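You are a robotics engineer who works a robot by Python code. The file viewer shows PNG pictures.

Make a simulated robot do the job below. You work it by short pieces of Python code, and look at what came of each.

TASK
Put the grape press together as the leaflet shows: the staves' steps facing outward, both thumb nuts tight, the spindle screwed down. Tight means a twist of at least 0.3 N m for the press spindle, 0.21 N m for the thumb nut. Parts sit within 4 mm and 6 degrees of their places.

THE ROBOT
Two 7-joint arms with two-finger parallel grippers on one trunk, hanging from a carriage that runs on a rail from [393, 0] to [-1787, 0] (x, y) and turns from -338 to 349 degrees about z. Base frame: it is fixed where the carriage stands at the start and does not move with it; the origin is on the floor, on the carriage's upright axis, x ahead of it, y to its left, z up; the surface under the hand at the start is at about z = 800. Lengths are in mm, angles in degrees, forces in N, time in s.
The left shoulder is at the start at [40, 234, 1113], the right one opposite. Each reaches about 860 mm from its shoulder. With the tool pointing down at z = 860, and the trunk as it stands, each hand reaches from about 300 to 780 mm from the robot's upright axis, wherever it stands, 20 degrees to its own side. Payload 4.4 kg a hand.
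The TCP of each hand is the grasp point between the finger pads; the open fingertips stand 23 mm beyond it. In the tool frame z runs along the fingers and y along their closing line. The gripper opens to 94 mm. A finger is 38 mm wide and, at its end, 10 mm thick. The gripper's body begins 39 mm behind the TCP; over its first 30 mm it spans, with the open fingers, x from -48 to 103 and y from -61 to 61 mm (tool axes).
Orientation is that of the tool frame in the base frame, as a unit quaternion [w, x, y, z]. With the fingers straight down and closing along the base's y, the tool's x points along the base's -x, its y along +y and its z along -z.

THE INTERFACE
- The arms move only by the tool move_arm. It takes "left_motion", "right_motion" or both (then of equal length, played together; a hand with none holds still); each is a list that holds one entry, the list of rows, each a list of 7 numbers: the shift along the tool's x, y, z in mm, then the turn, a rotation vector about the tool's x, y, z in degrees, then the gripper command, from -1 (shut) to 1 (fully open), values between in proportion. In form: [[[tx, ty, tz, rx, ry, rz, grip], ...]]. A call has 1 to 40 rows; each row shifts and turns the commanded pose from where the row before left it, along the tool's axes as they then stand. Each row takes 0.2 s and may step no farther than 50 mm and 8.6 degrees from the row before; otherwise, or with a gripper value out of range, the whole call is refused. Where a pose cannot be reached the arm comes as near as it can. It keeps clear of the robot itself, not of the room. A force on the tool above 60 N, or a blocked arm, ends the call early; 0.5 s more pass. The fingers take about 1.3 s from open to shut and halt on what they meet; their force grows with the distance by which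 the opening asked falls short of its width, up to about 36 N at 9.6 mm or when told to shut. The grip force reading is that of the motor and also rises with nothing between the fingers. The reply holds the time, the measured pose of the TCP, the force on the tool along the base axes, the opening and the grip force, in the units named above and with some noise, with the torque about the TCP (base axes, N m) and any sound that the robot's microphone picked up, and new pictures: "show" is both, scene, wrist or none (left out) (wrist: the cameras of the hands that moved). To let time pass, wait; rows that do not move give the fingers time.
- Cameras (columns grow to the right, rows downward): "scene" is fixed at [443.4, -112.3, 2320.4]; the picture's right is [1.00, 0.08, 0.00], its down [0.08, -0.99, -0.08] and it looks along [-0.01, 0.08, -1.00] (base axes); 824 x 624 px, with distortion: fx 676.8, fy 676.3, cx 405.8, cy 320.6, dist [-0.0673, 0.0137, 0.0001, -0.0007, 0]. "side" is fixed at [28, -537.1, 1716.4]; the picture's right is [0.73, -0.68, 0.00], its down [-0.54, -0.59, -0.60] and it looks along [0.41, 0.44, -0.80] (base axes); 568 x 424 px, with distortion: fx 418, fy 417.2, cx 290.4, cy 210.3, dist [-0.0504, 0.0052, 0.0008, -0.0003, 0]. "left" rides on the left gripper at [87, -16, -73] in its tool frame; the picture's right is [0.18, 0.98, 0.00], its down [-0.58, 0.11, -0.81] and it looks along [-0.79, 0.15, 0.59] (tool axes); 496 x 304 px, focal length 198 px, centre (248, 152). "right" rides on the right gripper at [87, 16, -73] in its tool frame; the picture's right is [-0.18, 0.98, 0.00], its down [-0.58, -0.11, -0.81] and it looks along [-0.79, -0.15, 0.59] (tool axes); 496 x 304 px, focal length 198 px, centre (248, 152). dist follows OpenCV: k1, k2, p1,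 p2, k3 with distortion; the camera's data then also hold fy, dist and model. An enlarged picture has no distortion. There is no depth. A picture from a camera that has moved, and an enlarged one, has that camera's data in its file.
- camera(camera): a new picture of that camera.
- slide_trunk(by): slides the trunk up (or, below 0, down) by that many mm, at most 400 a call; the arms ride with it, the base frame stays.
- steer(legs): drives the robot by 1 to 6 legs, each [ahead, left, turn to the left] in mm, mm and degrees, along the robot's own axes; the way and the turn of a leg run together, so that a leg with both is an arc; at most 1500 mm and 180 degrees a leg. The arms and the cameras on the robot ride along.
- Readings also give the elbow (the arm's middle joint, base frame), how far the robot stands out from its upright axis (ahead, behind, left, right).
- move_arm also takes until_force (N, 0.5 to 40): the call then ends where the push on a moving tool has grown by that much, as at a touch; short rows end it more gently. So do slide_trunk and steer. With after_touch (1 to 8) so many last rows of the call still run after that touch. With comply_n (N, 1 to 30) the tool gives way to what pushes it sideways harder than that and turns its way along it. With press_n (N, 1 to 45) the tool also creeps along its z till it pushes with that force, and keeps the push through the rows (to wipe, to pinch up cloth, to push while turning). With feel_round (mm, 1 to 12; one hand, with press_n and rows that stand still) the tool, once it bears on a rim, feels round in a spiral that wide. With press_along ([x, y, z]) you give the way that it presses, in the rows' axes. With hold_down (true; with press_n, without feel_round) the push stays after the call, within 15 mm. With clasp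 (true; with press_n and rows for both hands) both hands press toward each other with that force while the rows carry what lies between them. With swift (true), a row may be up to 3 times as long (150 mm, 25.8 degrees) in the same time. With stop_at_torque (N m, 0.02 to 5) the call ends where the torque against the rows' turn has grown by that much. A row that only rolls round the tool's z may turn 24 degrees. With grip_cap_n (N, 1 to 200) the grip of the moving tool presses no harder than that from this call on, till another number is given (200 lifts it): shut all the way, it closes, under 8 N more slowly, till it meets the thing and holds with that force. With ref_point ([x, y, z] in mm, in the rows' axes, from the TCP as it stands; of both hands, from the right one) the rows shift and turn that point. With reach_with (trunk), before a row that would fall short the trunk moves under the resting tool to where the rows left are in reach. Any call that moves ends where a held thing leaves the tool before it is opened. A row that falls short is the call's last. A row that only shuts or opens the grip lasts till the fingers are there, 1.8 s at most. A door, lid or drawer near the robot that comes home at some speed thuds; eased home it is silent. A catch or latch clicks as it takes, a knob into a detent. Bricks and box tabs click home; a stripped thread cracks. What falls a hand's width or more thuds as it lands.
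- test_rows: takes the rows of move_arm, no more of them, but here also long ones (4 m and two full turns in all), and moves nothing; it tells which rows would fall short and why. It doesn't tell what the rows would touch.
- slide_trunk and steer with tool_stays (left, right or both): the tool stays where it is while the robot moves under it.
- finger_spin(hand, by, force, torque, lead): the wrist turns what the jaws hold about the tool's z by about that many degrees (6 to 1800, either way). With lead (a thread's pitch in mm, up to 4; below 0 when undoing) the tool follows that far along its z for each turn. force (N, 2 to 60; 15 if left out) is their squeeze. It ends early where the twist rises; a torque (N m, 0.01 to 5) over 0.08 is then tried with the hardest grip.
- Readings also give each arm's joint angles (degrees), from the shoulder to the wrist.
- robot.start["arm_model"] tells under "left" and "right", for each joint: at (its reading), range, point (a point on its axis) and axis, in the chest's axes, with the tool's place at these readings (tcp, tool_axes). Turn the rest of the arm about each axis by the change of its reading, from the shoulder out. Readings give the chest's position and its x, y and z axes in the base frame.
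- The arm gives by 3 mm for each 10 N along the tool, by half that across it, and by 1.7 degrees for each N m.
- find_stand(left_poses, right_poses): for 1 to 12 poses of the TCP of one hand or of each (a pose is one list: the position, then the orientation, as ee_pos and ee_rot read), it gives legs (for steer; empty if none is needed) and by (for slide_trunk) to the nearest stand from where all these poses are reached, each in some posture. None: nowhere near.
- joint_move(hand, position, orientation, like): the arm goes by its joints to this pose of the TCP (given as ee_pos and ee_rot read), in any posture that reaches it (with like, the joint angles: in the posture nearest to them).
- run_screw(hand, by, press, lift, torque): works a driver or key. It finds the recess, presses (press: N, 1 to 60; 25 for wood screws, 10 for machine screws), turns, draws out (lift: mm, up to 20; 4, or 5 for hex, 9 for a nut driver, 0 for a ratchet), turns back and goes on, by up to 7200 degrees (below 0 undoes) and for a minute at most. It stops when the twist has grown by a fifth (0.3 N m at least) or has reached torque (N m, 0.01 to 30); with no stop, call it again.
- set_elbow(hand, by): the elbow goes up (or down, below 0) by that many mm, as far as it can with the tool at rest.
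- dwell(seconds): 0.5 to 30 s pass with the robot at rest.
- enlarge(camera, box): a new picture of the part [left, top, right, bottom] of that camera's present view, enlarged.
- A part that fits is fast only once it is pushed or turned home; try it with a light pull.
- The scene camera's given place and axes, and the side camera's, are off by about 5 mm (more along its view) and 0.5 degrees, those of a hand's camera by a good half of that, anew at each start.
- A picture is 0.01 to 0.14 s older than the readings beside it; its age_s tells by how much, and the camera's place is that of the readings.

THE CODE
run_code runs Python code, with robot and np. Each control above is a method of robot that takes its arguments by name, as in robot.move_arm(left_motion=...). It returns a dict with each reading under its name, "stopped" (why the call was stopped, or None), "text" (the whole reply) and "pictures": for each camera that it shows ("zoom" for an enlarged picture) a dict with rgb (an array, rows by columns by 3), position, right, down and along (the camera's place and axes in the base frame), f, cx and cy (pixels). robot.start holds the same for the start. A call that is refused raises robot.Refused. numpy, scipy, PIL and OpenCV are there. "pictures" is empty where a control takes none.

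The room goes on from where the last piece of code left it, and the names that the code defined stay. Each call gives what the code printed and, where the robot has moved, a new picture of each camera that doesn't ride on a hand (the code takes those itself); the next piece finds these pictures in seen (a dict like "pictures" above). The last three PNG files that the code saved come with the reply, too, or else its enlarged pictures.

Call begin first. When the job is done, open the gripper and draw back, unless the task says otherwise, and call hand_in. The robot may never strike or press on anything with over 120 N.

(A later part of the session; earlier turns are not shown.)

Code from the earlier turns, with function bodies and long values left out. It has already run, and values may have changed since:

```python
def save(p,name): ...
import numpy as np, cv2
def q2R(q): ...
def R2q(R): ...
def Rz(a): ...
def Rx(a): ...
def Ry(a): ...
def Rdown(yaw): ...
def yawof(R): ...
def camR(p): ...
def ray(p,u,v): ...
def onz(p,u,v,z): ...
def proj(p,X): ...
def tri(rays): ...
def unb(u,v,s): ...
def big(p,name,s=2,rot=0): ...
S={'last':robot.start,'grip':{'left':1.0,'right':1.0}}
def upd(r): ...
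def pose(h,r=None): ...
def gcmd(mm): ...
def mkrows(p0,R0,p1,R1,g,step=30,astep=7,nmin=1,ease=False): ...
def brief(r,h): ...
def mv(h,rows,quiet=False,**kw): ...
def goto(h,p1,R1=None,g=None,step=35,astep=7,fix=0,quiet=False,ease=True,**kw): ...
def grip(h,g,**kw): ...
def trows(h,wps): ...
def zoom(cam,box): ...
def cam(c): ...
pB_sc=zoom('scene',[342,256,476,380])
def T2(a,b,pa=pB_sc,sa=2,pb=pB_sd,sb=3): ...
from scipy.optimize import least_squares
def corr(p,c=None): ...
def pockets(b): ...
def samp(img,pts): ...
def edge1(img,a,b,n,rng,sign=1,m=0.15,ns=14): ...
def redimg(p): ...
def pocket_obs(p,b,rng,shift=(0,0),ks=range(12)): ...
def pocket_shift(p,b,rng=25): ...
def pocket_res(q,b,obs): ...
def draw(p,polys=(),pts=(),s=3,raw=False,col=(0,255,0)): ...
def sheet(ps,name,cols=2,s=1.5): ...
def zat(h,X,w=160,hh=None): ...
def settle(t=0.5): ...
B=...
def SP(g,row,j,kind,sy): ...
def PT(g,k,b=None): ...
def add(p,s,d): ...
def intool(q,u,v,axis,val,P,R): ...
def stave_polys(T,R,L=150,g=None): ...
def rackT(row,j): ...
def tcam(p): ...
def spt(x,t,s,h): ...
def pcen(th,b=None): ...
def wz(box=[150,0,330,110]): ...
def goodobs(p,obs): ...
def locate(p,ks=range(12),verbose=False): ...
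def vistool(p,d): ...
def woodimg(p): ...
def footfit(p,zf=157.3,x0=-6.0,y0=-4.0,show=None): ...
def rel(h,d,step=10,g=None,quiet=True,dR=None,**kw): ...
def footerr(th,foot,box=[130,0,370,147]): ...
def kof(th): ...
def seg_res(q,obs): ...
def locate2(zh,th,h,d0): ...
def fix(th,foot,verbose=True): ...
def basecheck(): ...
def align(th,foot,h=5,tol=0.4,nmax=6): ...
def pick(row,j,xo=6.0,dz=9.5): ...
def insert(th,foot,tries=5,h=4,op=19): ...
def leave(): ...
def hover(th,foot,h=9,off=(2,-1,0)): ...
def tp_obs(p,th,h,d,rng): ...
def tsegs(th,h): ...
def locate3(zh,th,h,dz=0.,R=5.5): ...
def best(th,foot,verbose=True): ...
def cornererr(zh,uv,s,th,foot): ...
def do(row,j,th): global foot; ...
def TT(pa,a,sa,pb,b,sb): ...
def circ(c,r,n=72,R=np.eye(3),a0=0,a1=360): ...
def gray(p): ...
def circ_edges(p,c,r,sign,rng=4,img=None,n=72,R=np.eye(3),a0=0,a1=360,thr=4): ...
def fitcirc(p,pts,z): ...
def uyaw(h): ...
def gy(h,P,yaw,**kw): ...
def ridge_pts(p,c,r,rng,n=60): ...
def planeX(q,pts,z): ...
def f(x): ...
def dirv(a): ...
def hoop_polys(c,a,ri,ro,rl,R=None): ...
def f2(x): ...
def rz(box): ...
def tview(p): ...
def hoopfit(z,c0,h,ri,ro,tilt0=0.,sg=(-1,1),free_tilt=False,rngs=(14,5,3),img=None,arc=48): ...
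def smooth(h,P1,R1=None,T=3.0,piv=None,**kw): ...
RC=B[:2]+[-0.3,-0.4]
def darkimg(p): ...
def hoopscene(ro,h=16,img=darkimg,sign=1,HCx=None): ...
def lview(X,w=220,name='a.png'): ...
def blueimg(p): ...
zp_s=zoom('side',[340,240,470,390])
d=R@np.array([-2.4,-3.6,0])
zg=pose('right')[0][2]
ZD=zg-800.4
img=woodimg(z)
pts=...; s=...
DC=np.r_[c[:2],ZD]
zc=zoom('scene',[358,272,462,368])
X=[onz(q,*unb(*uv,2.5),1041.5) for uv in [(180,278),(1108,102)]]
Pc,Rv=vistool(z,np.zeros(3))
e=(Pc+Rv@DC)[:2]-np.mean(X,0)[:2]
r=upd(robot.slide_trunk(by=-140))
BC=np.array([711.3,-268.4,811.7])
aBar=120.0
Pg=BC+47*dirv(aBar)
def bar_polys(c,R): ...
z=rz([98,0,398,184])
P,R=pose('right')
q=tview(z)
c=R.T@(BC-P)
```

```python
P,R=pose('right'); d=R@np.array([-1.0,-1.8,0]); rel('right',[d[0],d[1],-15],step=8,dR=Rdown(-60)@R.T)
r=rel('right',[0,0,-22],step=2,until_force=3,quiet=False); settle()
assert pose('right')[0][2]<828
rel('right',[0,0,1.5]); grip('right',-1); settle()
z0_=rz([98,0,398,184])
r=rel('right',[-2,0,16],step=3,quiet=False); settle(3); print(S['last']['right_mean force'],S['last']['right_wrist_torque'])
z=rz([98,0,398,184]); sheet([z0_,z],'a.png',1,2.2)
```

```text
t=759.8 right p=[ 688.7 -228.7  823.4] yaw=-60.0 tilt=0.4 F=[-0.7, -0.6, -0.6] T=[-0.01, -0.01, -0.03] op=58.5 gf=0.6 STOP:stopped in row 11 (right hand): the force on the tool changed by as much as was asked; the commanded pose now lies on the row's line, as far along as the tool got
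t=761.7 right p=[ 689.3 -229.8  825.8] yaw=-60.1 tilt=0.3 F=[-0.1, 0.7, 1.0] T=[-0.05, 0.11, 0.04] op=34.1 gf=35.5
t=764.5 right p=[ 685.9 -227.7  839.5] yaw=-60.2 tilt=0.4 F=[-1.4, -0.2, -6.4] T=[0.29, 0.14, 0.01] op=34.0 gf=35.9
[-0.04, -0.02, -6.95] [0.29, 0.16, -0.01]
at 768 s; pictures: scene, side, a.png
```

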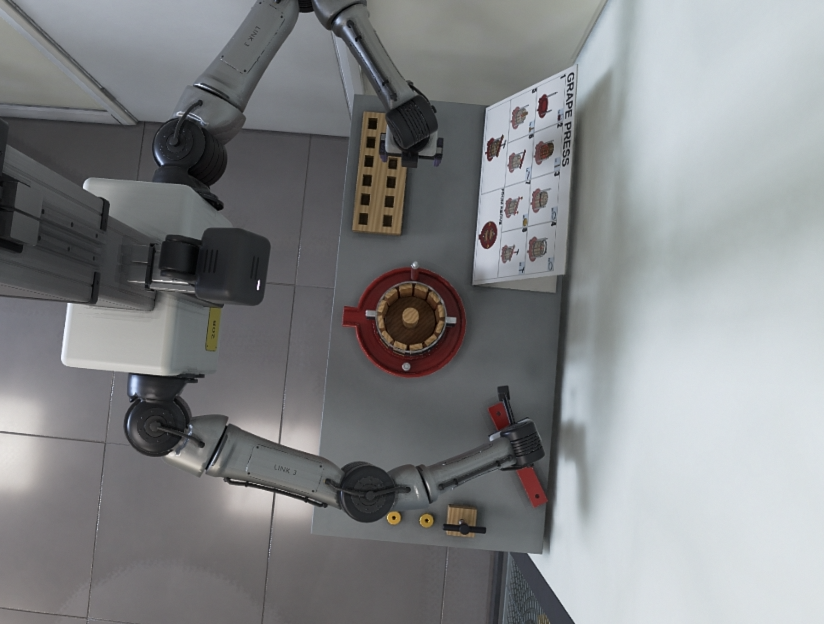

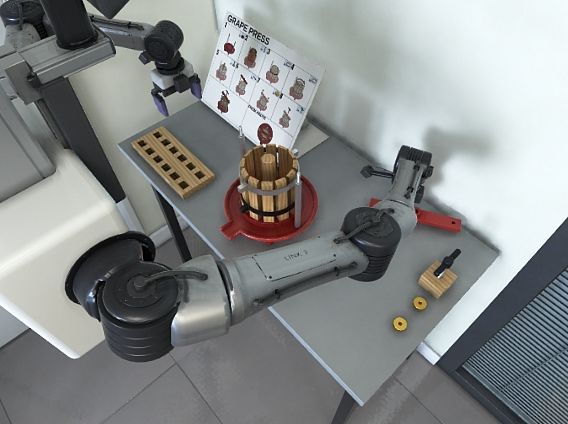

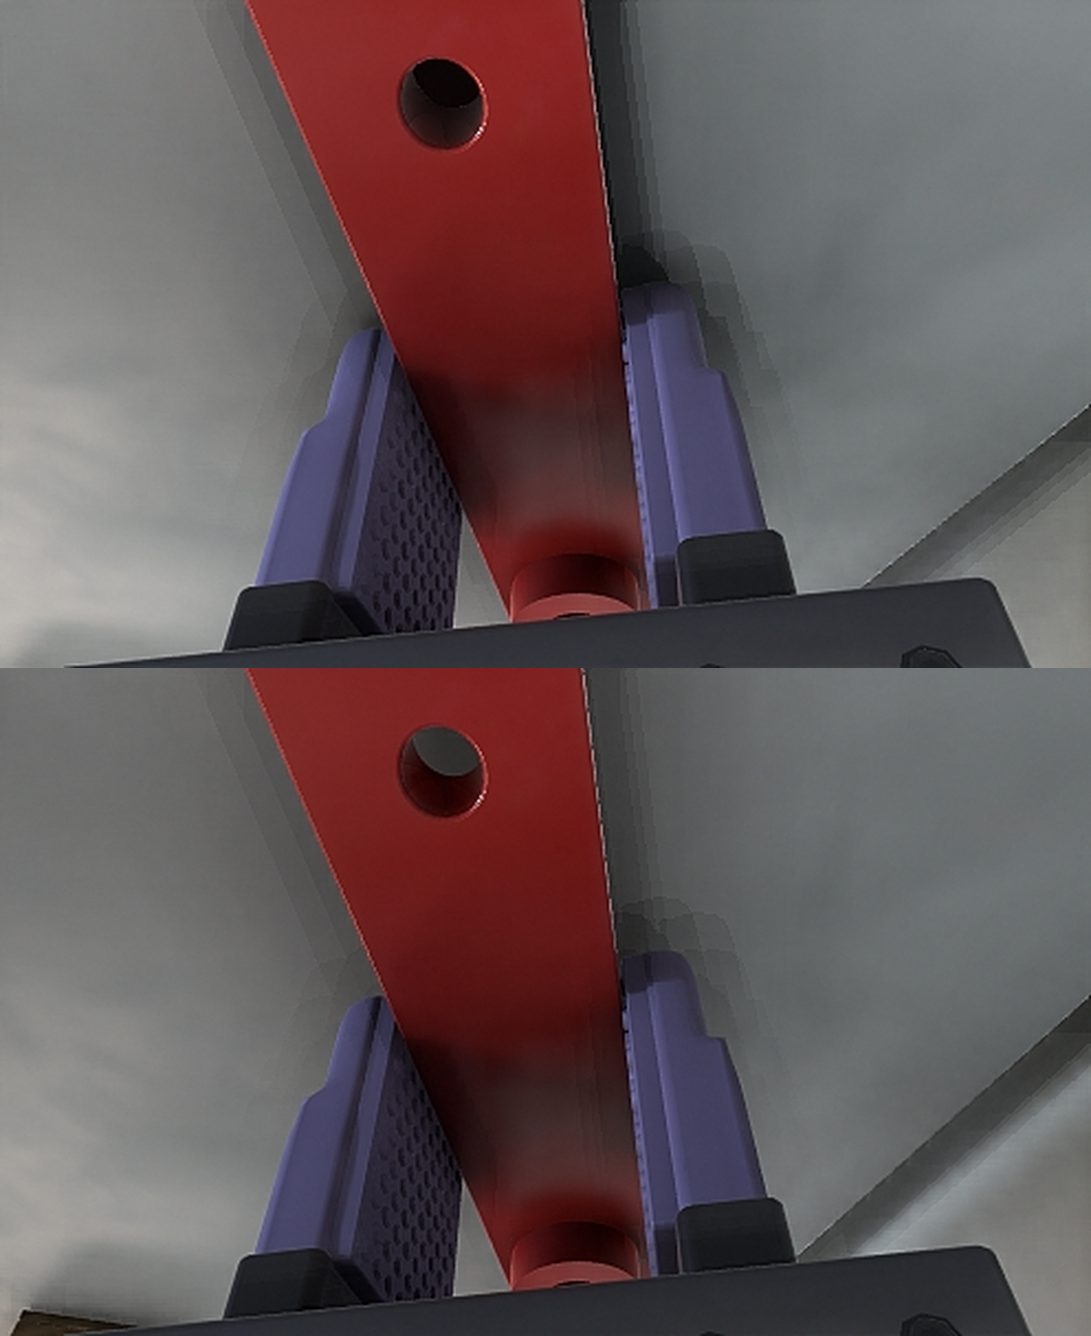

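```python
BH=np.array([-48.5,0.5,24.0])  # bar bottom centre in tool frame
def holefit(z,zt=12.5,x0=(51,0.5)):
    q=tview(z); c=np.array([x0[0],x0[1],zt]); img=redimg(z)
    for rng in (12,5,3):
        pts=circ_edges(q,c,4.7,1,rng,img=img,n=36,a0=-80,a1=80); X=planeX(q,pts,zt)
        s=least_squares(lambda x:np.hypot(X[:,0]-x[0],X[:,1]-x[1])-4.7,c[:2],loss='cauchy',f_scale=0.1); c[:2]=s.x
    return c,len(pts),np.median(np.abs(s.fun))
print(holefit(z0_),holefit(z))
P,R=pose('right'); c=P+R@BH
smooth('right',[c[0]-50,c[1]+10,920],piv=BH,T=3)
r=upd(robot.slide_trunk(by=140)); brief(r,'right')
smooth('right',[560,-230,1068],0,piv=BH,T=4)
smooth('right',[520,-150,1068],90,piv=BH,T=4)
smooth('right',[B[0]+1,B[1]-1.5,1068],90+B[3],piv=BH,T=3); settle()
z=rz([98,0,398,184]); print(holefit(z)); big(z,'a.png',2.5)
zc=zoom('scene',[358,240,462,340]); zc['cam']='scene'; big(zc,'b.png',1.8)
```

```text
(array([52.12,  0.79, 12.5 ]), 36, np.float64(0.060035708126480625)) (array([52.19,  0.67, 12.5 ]), 36, np.float64(0.09402165231838078))
t=770.7 right p=[ 637.8 -219.   944.7] yaw=-60.2 tilt=0.4 F=[-0.2, -0.8, -6.0] T=[0.32, 0.16, -0.03] op=34.0 gf=36.2
t=773.0 right p=[ 637.1 -218.  1084.3] yaw=-60.2 tilt=0.4 F=[0.2, -0.5, -6.6] T=[0.31, 0.16, 0.0] op=34.0 gf=36.6
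t=777.5 right p=[ 511.2 -231.5 1092.7] yaw=0.2 tilt=0.2 F=[0.5, -0.4, -6.0] T=[0.0, 0.33, -0.01] op=34.0 gf=36.1
t=781.8 right p=[ 521.7 -199.1 1092.8] yaw=89.5 tilt=0.2 F=[-0.1, 0.2, -6.6] T=[-0.33, 0.01, 0.02] op=34.0 gf=36.3
t=785.8 right p=[ 445.6  -48.5 1092.3] yaw=90.0 tilt=0.1 F=[-0.1, 0.0, -7.5] T=[-0.34, 0.04, 0.0] op=34.0 gf=36.8
(array([52.31,  1.08, 12.5 ]), 36, np.float64(0.05706790530486083))
at 786 s; pictures: scene, side, a.png, b.png
```

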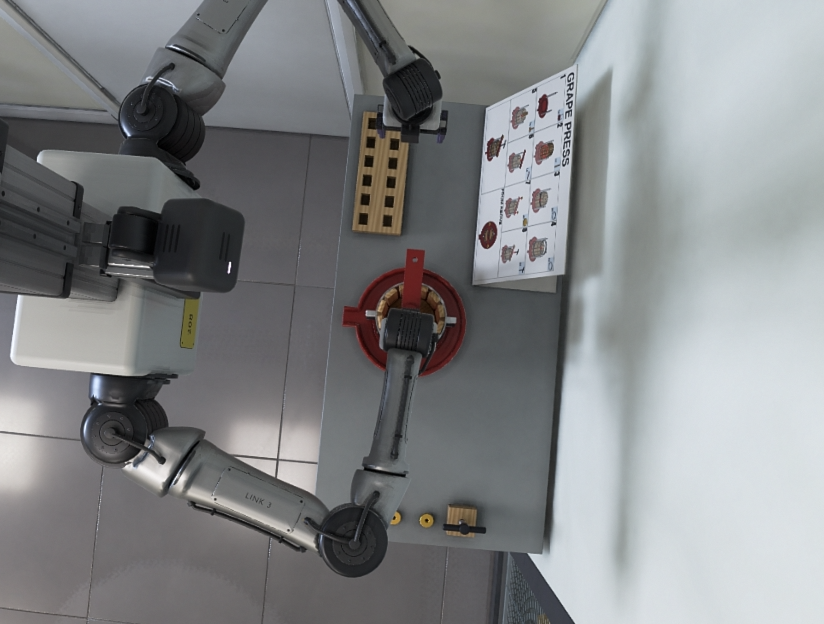

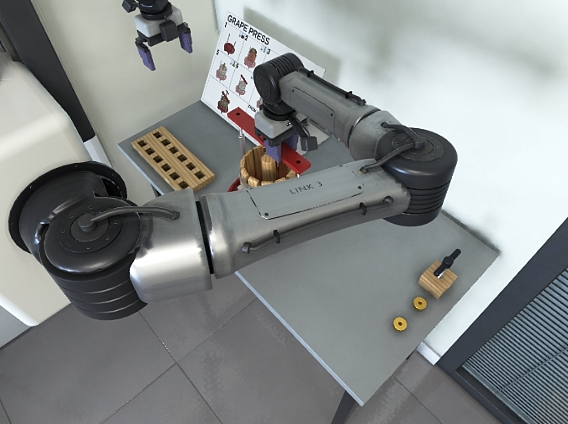

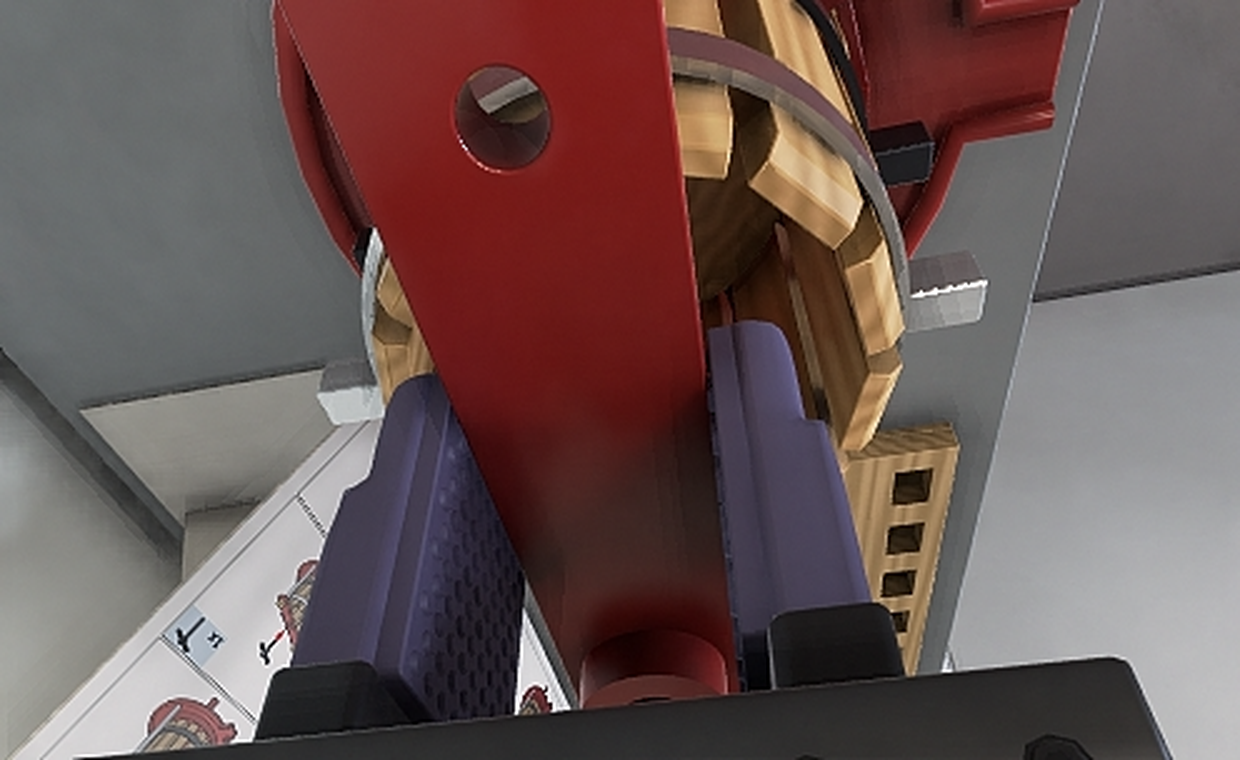

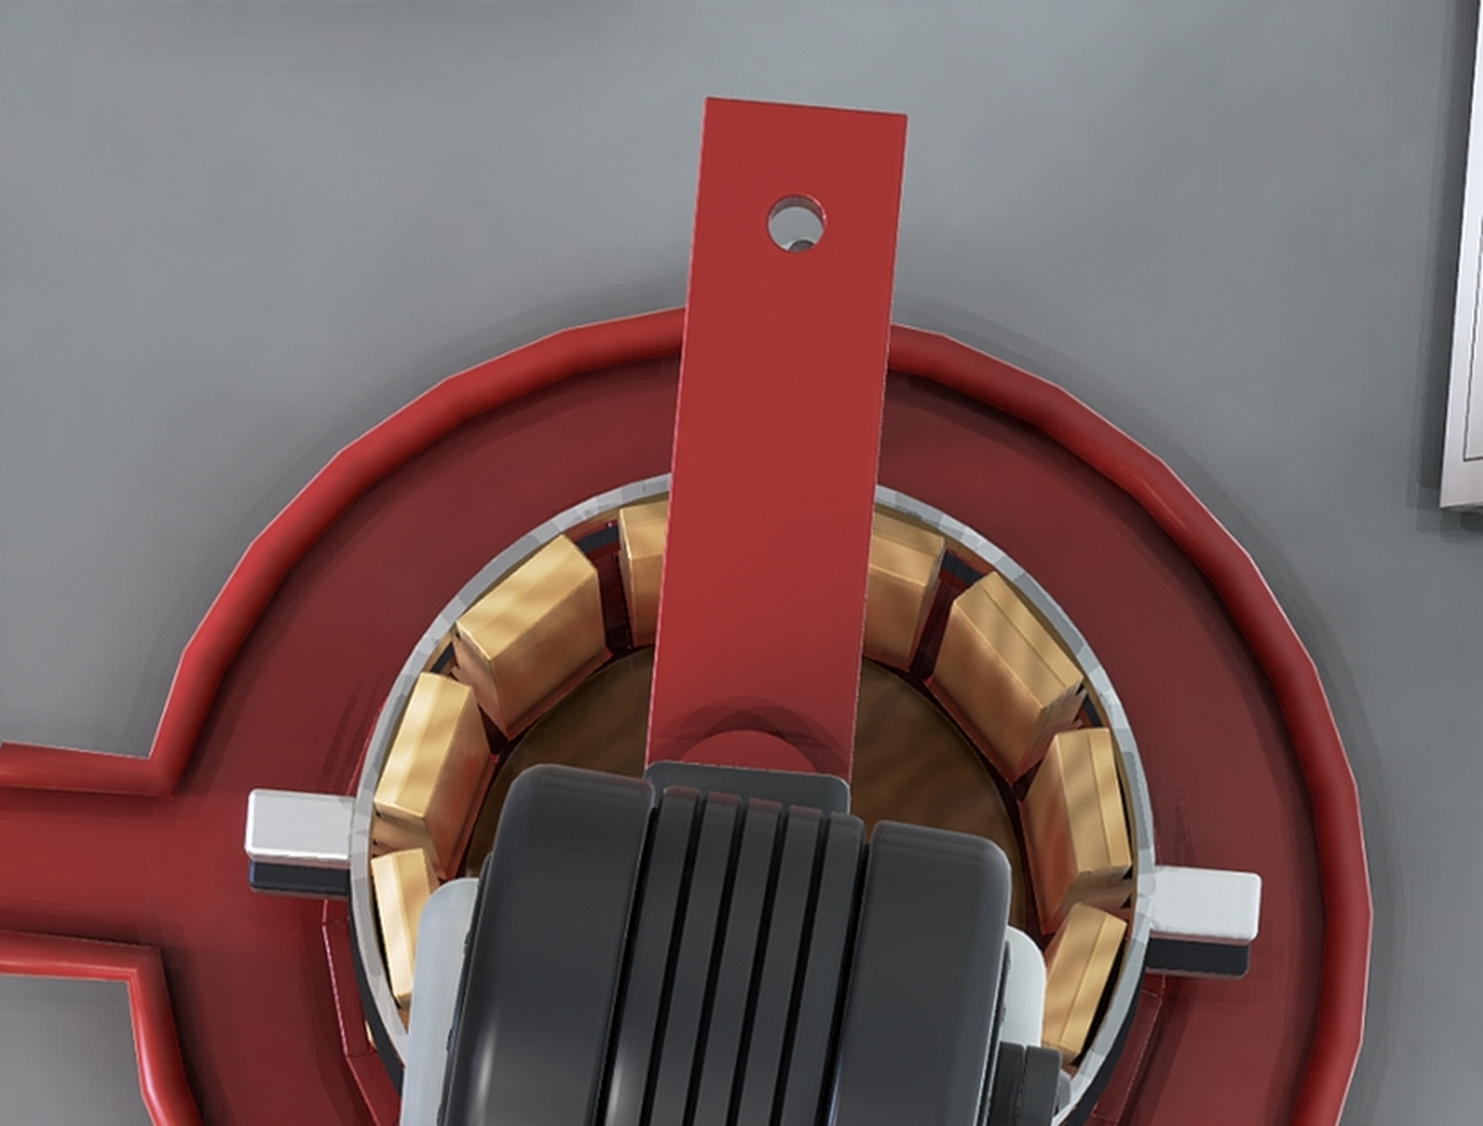

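```python
qs=corr(pB_sc); SL=onz(qs,*unb(891,69,2),1041.5); SR=onz(qs,*unb(798,1112,2),1041.5); print(SL,SR, onz(qs,*unb(887,92,2),1013.2),onz(qs,*unb(797,1115,2),1013.2))
BH=np.array([-47.8,0.8,24.0])
def barscene(x0=None,zt=None,show=True):
    zc=zoom('scene',[358,240,462,340]); zc['cam']='scene'; q=corr(zc); a=zc['rgb'].astype(float); img=a[...,0]-0.5*a[...,1]-0.5*a[...,2]+0.3*(a[...,0]-a[...,1]); img2=a[...,0]-1.6*a[...,1]
    P,R=pose('right'); c=P+R@(BH-[0,0,11.7]); 
    if zt is not None: c=np.r_[B[:2],zt]
    z=c[2]; x=np.array([c[0],c[1],90.0])
    def segs(x):
        Rr=Rz(x[2]); f=lambda u,v:np.r_[x[:2],z]+Rr@[u,v,0]; L=[]
        for s in(1,-1):
            for u0,u1 in[(110,118),(102,110),(58,65)]: L.append((f(u0,s*17),f(u1,s*17),f(u0,0),img2))
            for u0,u1 in[(22,32),(32,42),(42,50)]: L.append((f(u0,s*17),f(u1,s*17),f(u0,0),img))
        L+=[(f(119.9,-14),f(119.9,-2),f(100,0),img2),(f(119.9,2),f(119.9,14),f(100,0),img2)]; return L
    for rng in (14,4,2.5):
        obs=[]
        for i,(A_,B_,C_,im) in enumerate(segs(x)):
            u,v,cc=proj(q,[A_,B_,C_]); n=np.array([v[1]-u[1],u[0]-v[0]]); n/=np.linalg.norm(n); n=n if n@(cc-u)>0 else -n
            e=edge1(im,u,v,n,rng,m=0.05)
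            if e and e[1]>6: obs.append((i,e[0],n))
        def f(y):
            sg=segs(y[:3]); out=[]
            for i,pt,n in obs:
                u,v=proj(q,sg[i][:2]); m=np.array([v[1]-u[1],u[0]-v[0]]); m/=np.linalg.norm(m); out.append((m if m@n>0 else -m)@(pt-u)-y[3])
            return np.array(out)
        s=least_squares(f,np.r_[x,0],loss='cauchy',f_scale=0.3); x=s.x[:3]
    hl=x[:2]+100*dirv(x[2])[:2]; hr=x[:2]-100*dirv(x[2])[:2]; S['zc']=zc; S['barpoly']=bar_polys(np.r_[x[:2],z],Rz(x[2]))
    eL=hl-SL[:2]; eR=hr-SR[:2]; print('bar top z',round(z,1),'yaw',round(x[2],2),'errL',eL,'errR',eR,len(obs),np.round(np.median(np.abs(s.fun)),2),round(s.x[3],2))
    return eL,eR,z
def barcorr(eL,eR,dz=0,k=1.0):
    e=(eL+eR)/2; ang=np.degrees((eL[0]-eR[0])/200)  # +ang about z moves left hole to -x
    P,R=pose('right'); c=P+R@BH; dR=Rz(k*ang); R1=dR@R; P1=c+np.r_[-k*e,dz]-R1@BH
    return mv('right',mkrows(P,R,P1,R1,-1,3),quiet=True)
eL,eR,zt=barscene(); barcorr(eL,eR,1046.5-(zt-11.7)); settle()
for i in range(5):
    eL,eR,zt=barscene()
    if max(np.linalg.norm(eL),np.linalg.norm(eR))<0.45: break
    barcorr(eL,eR,0,0.8); settle()
draw(S['zc'],S['barpoly'],s=1.8).save('a.png')
z=rz([148,0,348,122]); big(z,'b.png',2.5)
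zsd=zoom('side',[220,95,325,195]); zsd['cam']='side'; big(zsd,'c.png',2.7)
```

```text
[ 447.09  101.4  1041.5 ] [ 446.91  -98.26 1041.5 ] [ 446.74  101.56 1013.2 ] [ 446.8   -98.49 1013.2 ]
bar top z 1080.1 yaw 89.9 errL [-2.01 -0.74] errR [-2.17 -1.08] 14 0.08 0.51
bar top z 1058.3 yaw 89.9 errL [ 0.22 -0.67] errR [ 0.06 -1.  ] 14 0.09 0.51
bar top z 1058.0 yaw 90.4 errL [-0.79  0.1 ] errR [ 0.79 -0.23] 14 0.07 0.48
bar top z 1059.0 yaw 89.9 errL [0.8  0.63] errR [0.62 0.3 ] 14 0.09 0.53
bar top z 1059.4 yaw 89.88 errL [-0.03  0.  ] errR [-0.27 -0.33] 14 0.08 0.56
at 792 s; pictures: scene, side, a.png, b.png, c.png
```

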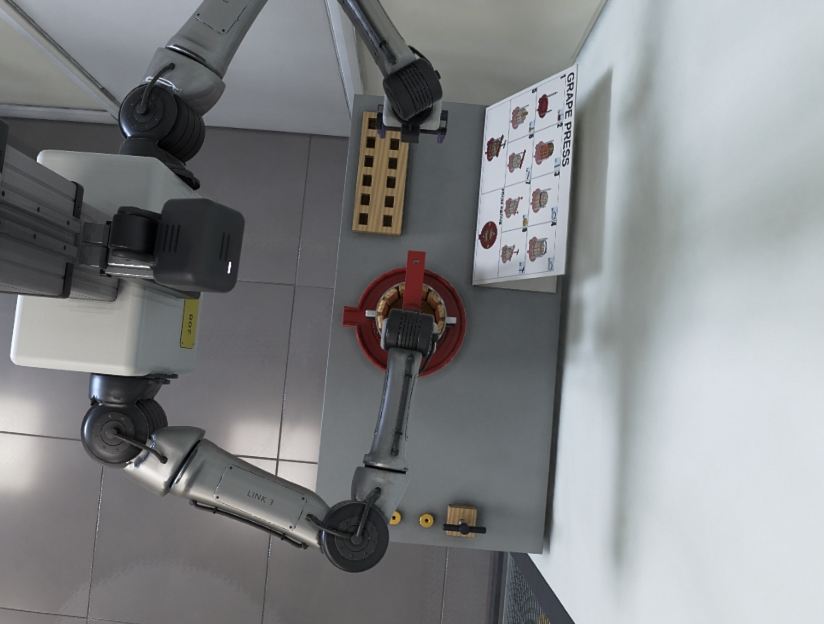

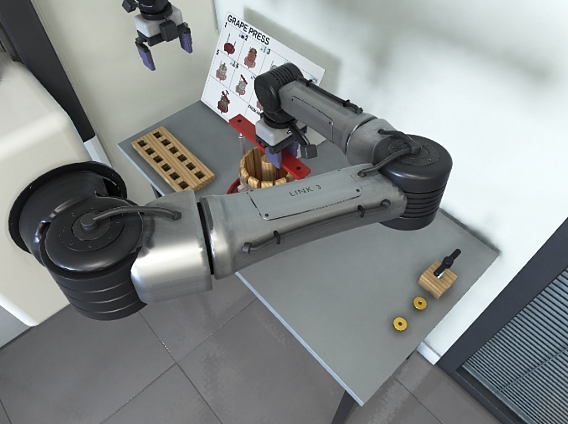

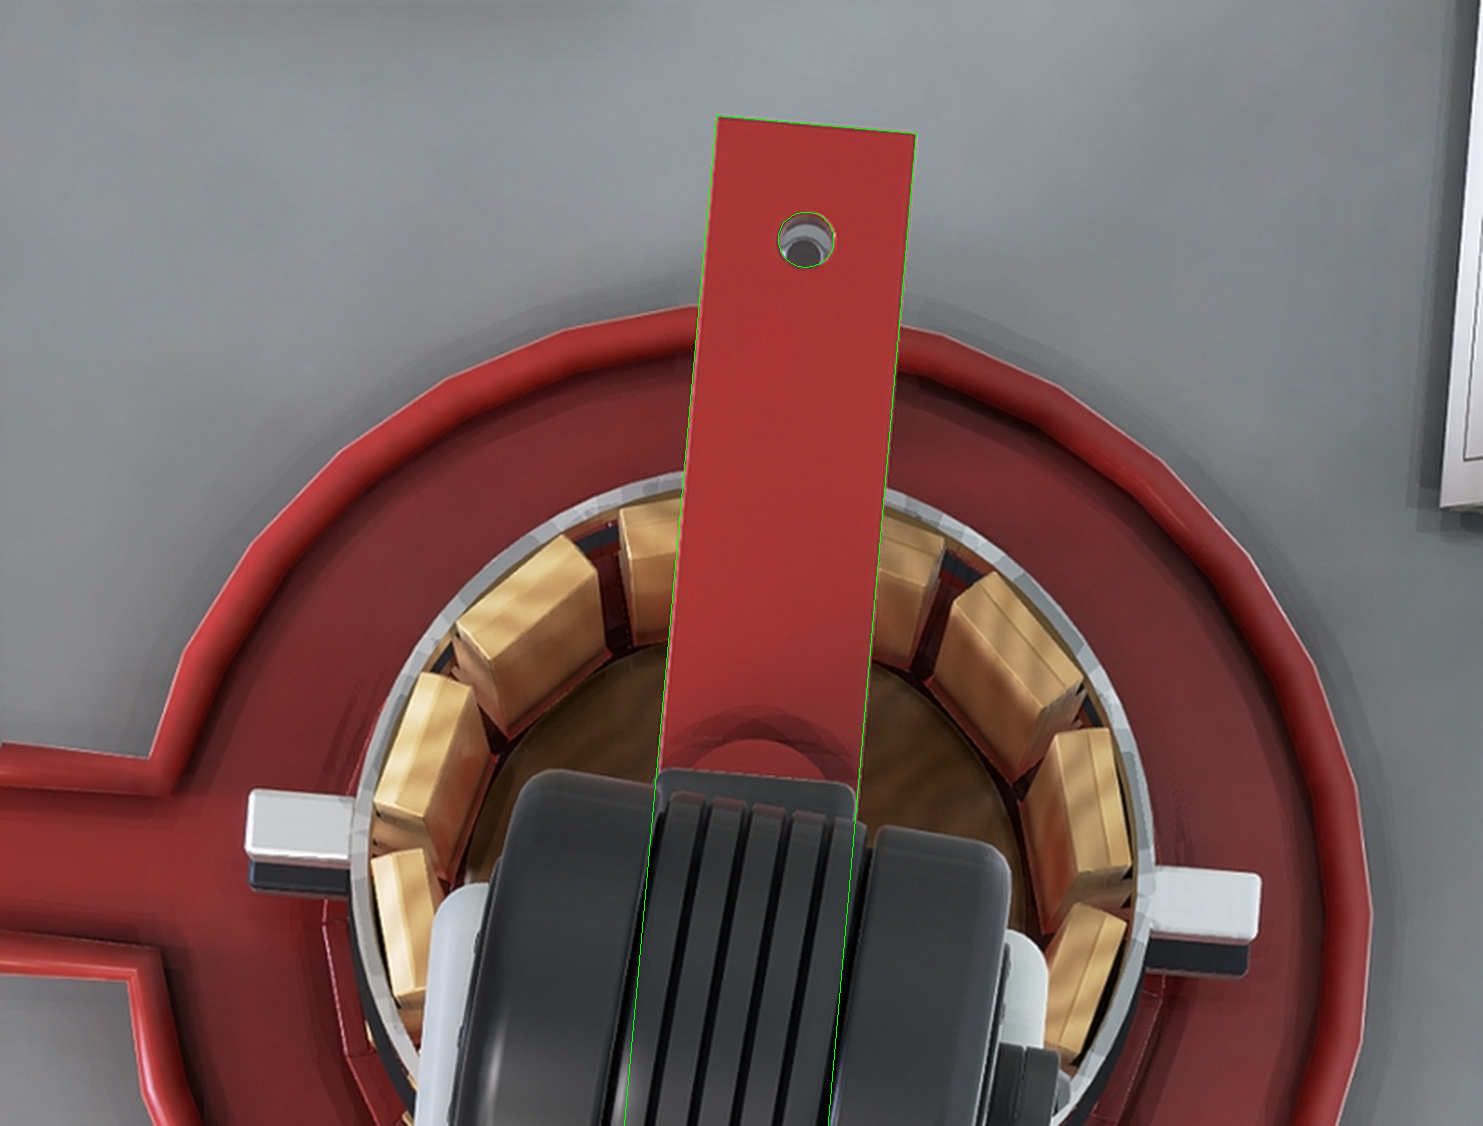

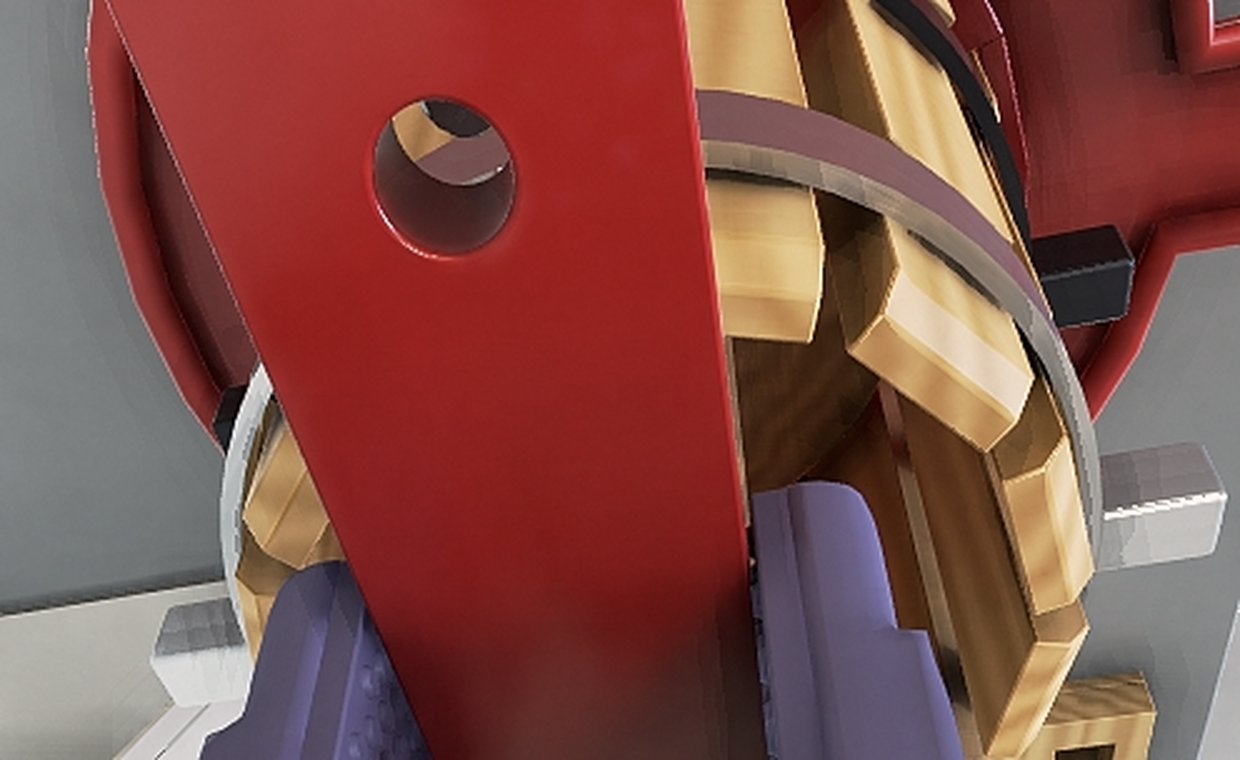

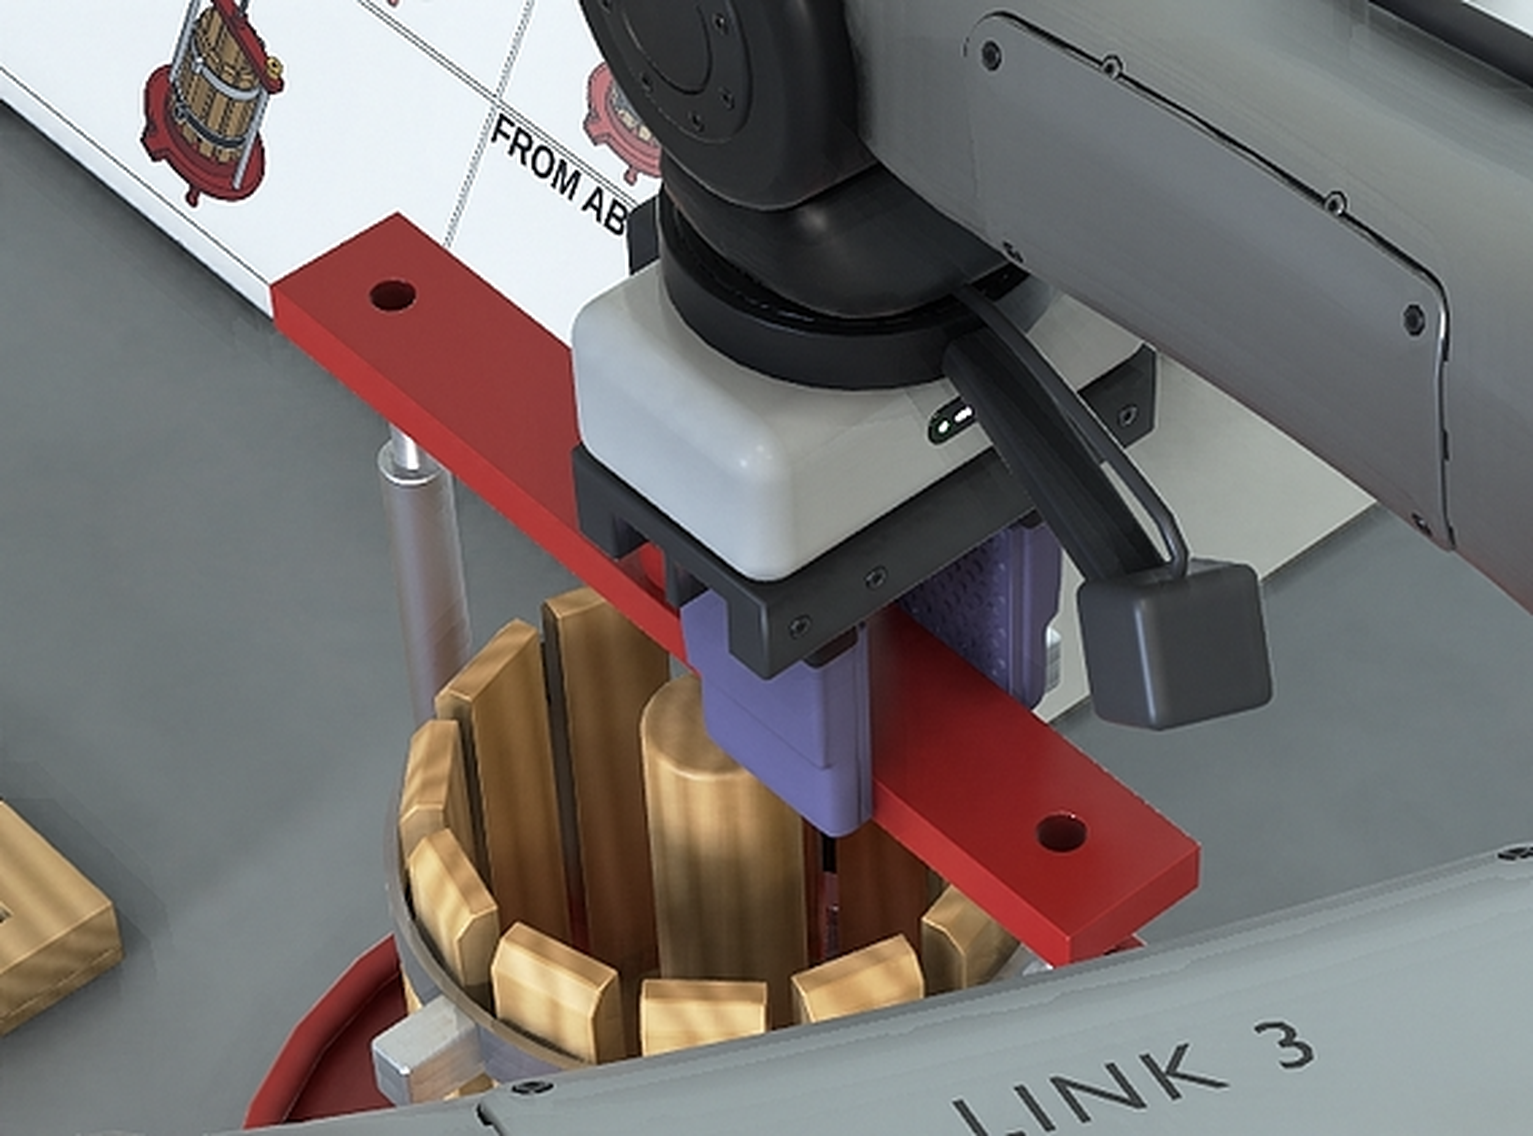

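```python
def zon(p,uv,s,xy):
    o,d=ray(corr(p),*unb(*uv,s)); t=np.dot(np.array(xy)-o[:2],d[:2])/np.dot(d[:2],d[:2]); return o+t*d
a=zon(zsd,(393,296),2.7,SL[:2]); b=zon(zsd,(1061,833),2.7,SR[:2]); print(a,b)
if abs(a[2]-b[2])<4:
    r=rel('right',[0,0,-16],step=1.2,until_force=3,quiet=False)
    if not r['stopped']: r=rel('right',[0,0,-24],step=1.5,until_force=5,quiet=False)
    settle(); P,R=pose('right'); print(P+R@BH,S['last']['right_mean force'],S['last']['right_wrist_torque'])
zsd=zoom('side',[220,105,325,205]); zsd['cam']='side'; big(zsd,'a.png',2.5)
z=rz([148,0,348,122]); big(z,'b.png',2)
```

```text
[ 447.12  101.39 1058.7 ] [ 446.89  -98.25 1057.35]
t=795.0 right p=[ 448.5  -47.4 1057.2] yaw=90.0 tilt=0.3 F=[0.0, 1.0, -6.4] T=[-0.33, 0.01, 0.0] op=34.0 gf=35.8
t=798.2 right p=[ 447.2  -47.1 1040.4] yaw=89.9 tilt=0.3 F=[-0.3, 1.0, -6.2] T=[-0.28, 0.0, -0.04] op=34.0 gf=36.2 STOP:stopped in row 14 (right hand): the force on the tool changed by as much as was asked; the commanded pose now lies on the row's line, as far along as the tool got
[ 447.04    0.3  1016.6 ] [-0.28, 0.67, -5.0] [-0.39, 0.02, -0.04]
at 799 s; pictures: scene, side, a.png, b.png
```

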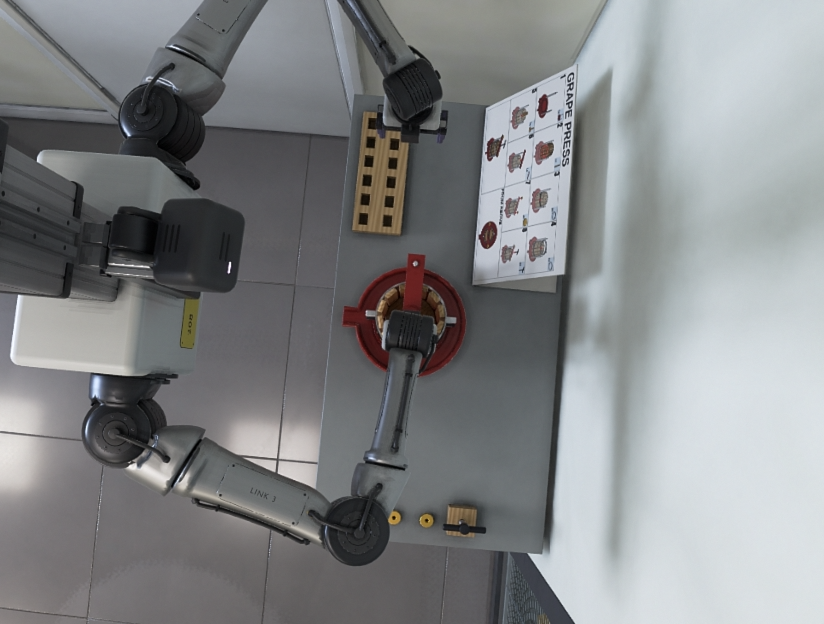

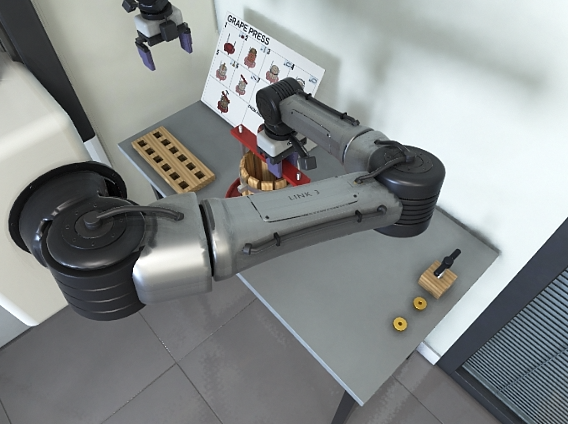

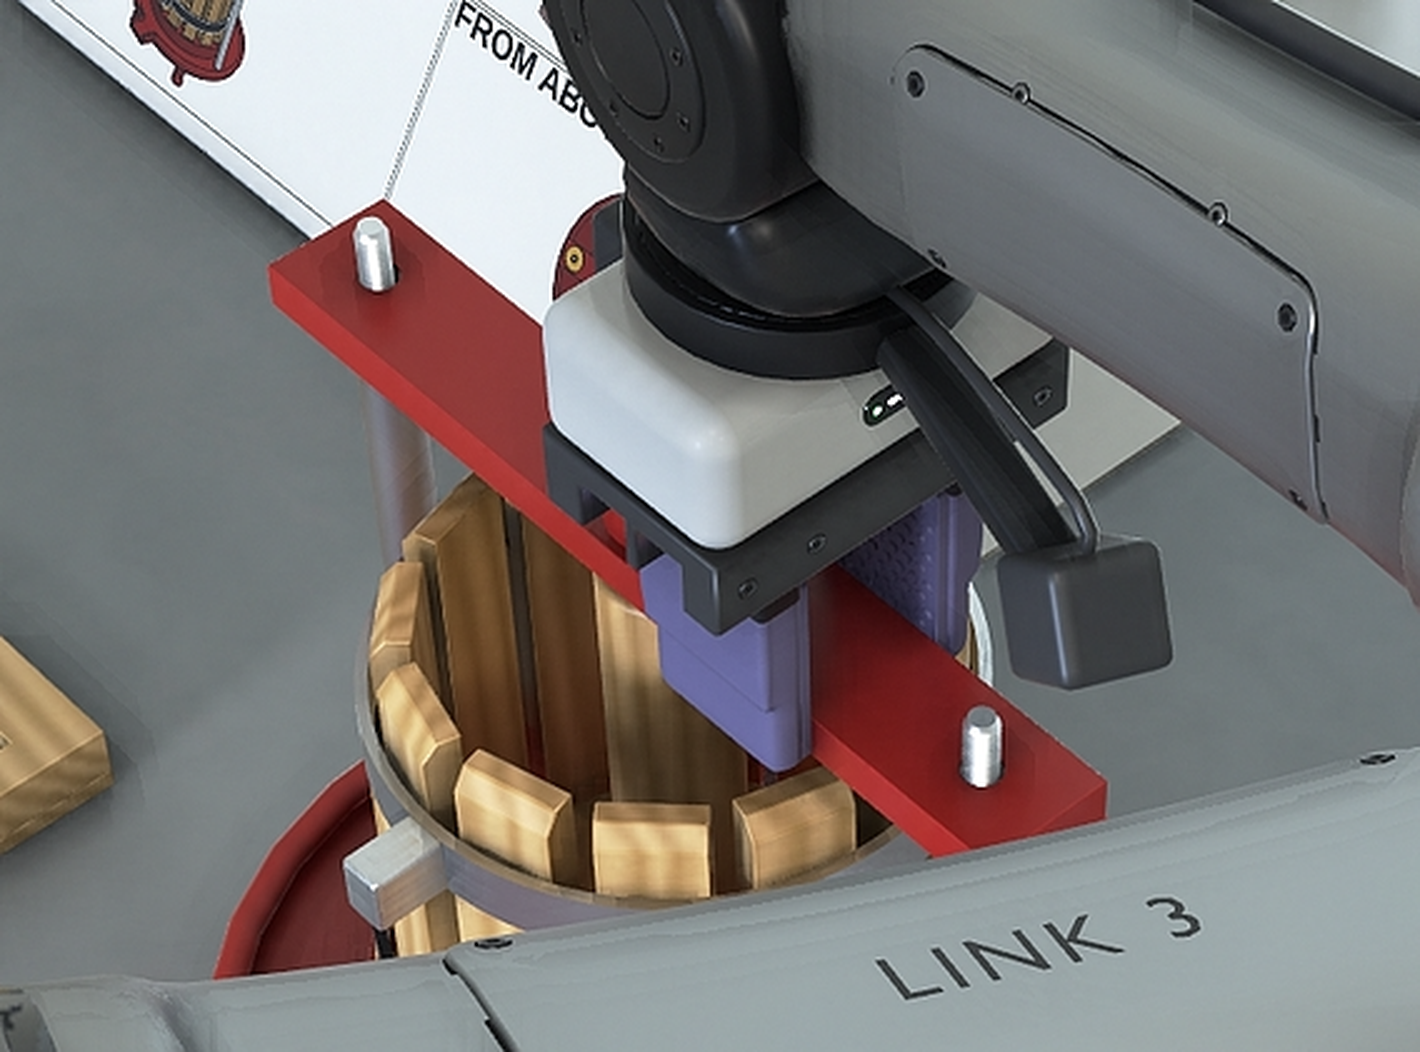

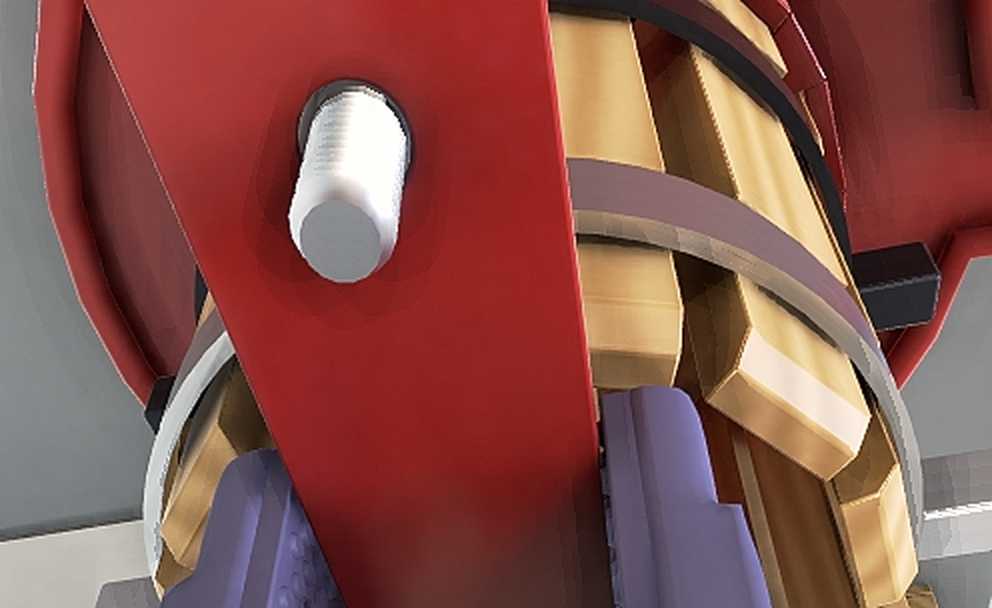

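```python
import inspect
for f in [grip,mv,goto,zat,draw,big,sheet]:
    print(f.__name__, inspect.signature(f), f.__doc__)
z1=zat('side',[447,0,1020],120); big(z1,'a.png',2)
z2=zat('scene',[447,0,1020],200); big(z2,'b.png',1.5)
zl=lview([447,0,1020],300,'c.png')
print(S['grip'],BH)
```

```text
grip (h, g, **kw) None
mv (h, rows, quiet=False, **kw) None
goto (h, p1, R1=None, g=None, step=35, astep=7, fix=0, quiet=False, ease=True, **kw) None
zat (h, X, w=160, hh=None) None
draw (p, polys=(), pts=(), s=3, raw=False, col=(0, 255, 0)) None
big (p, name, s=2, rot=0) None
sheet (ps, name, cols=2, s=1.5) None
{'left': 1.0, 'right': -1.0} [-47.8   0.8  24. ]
at 799 s; pictures: a.png, b.png, c.png
```

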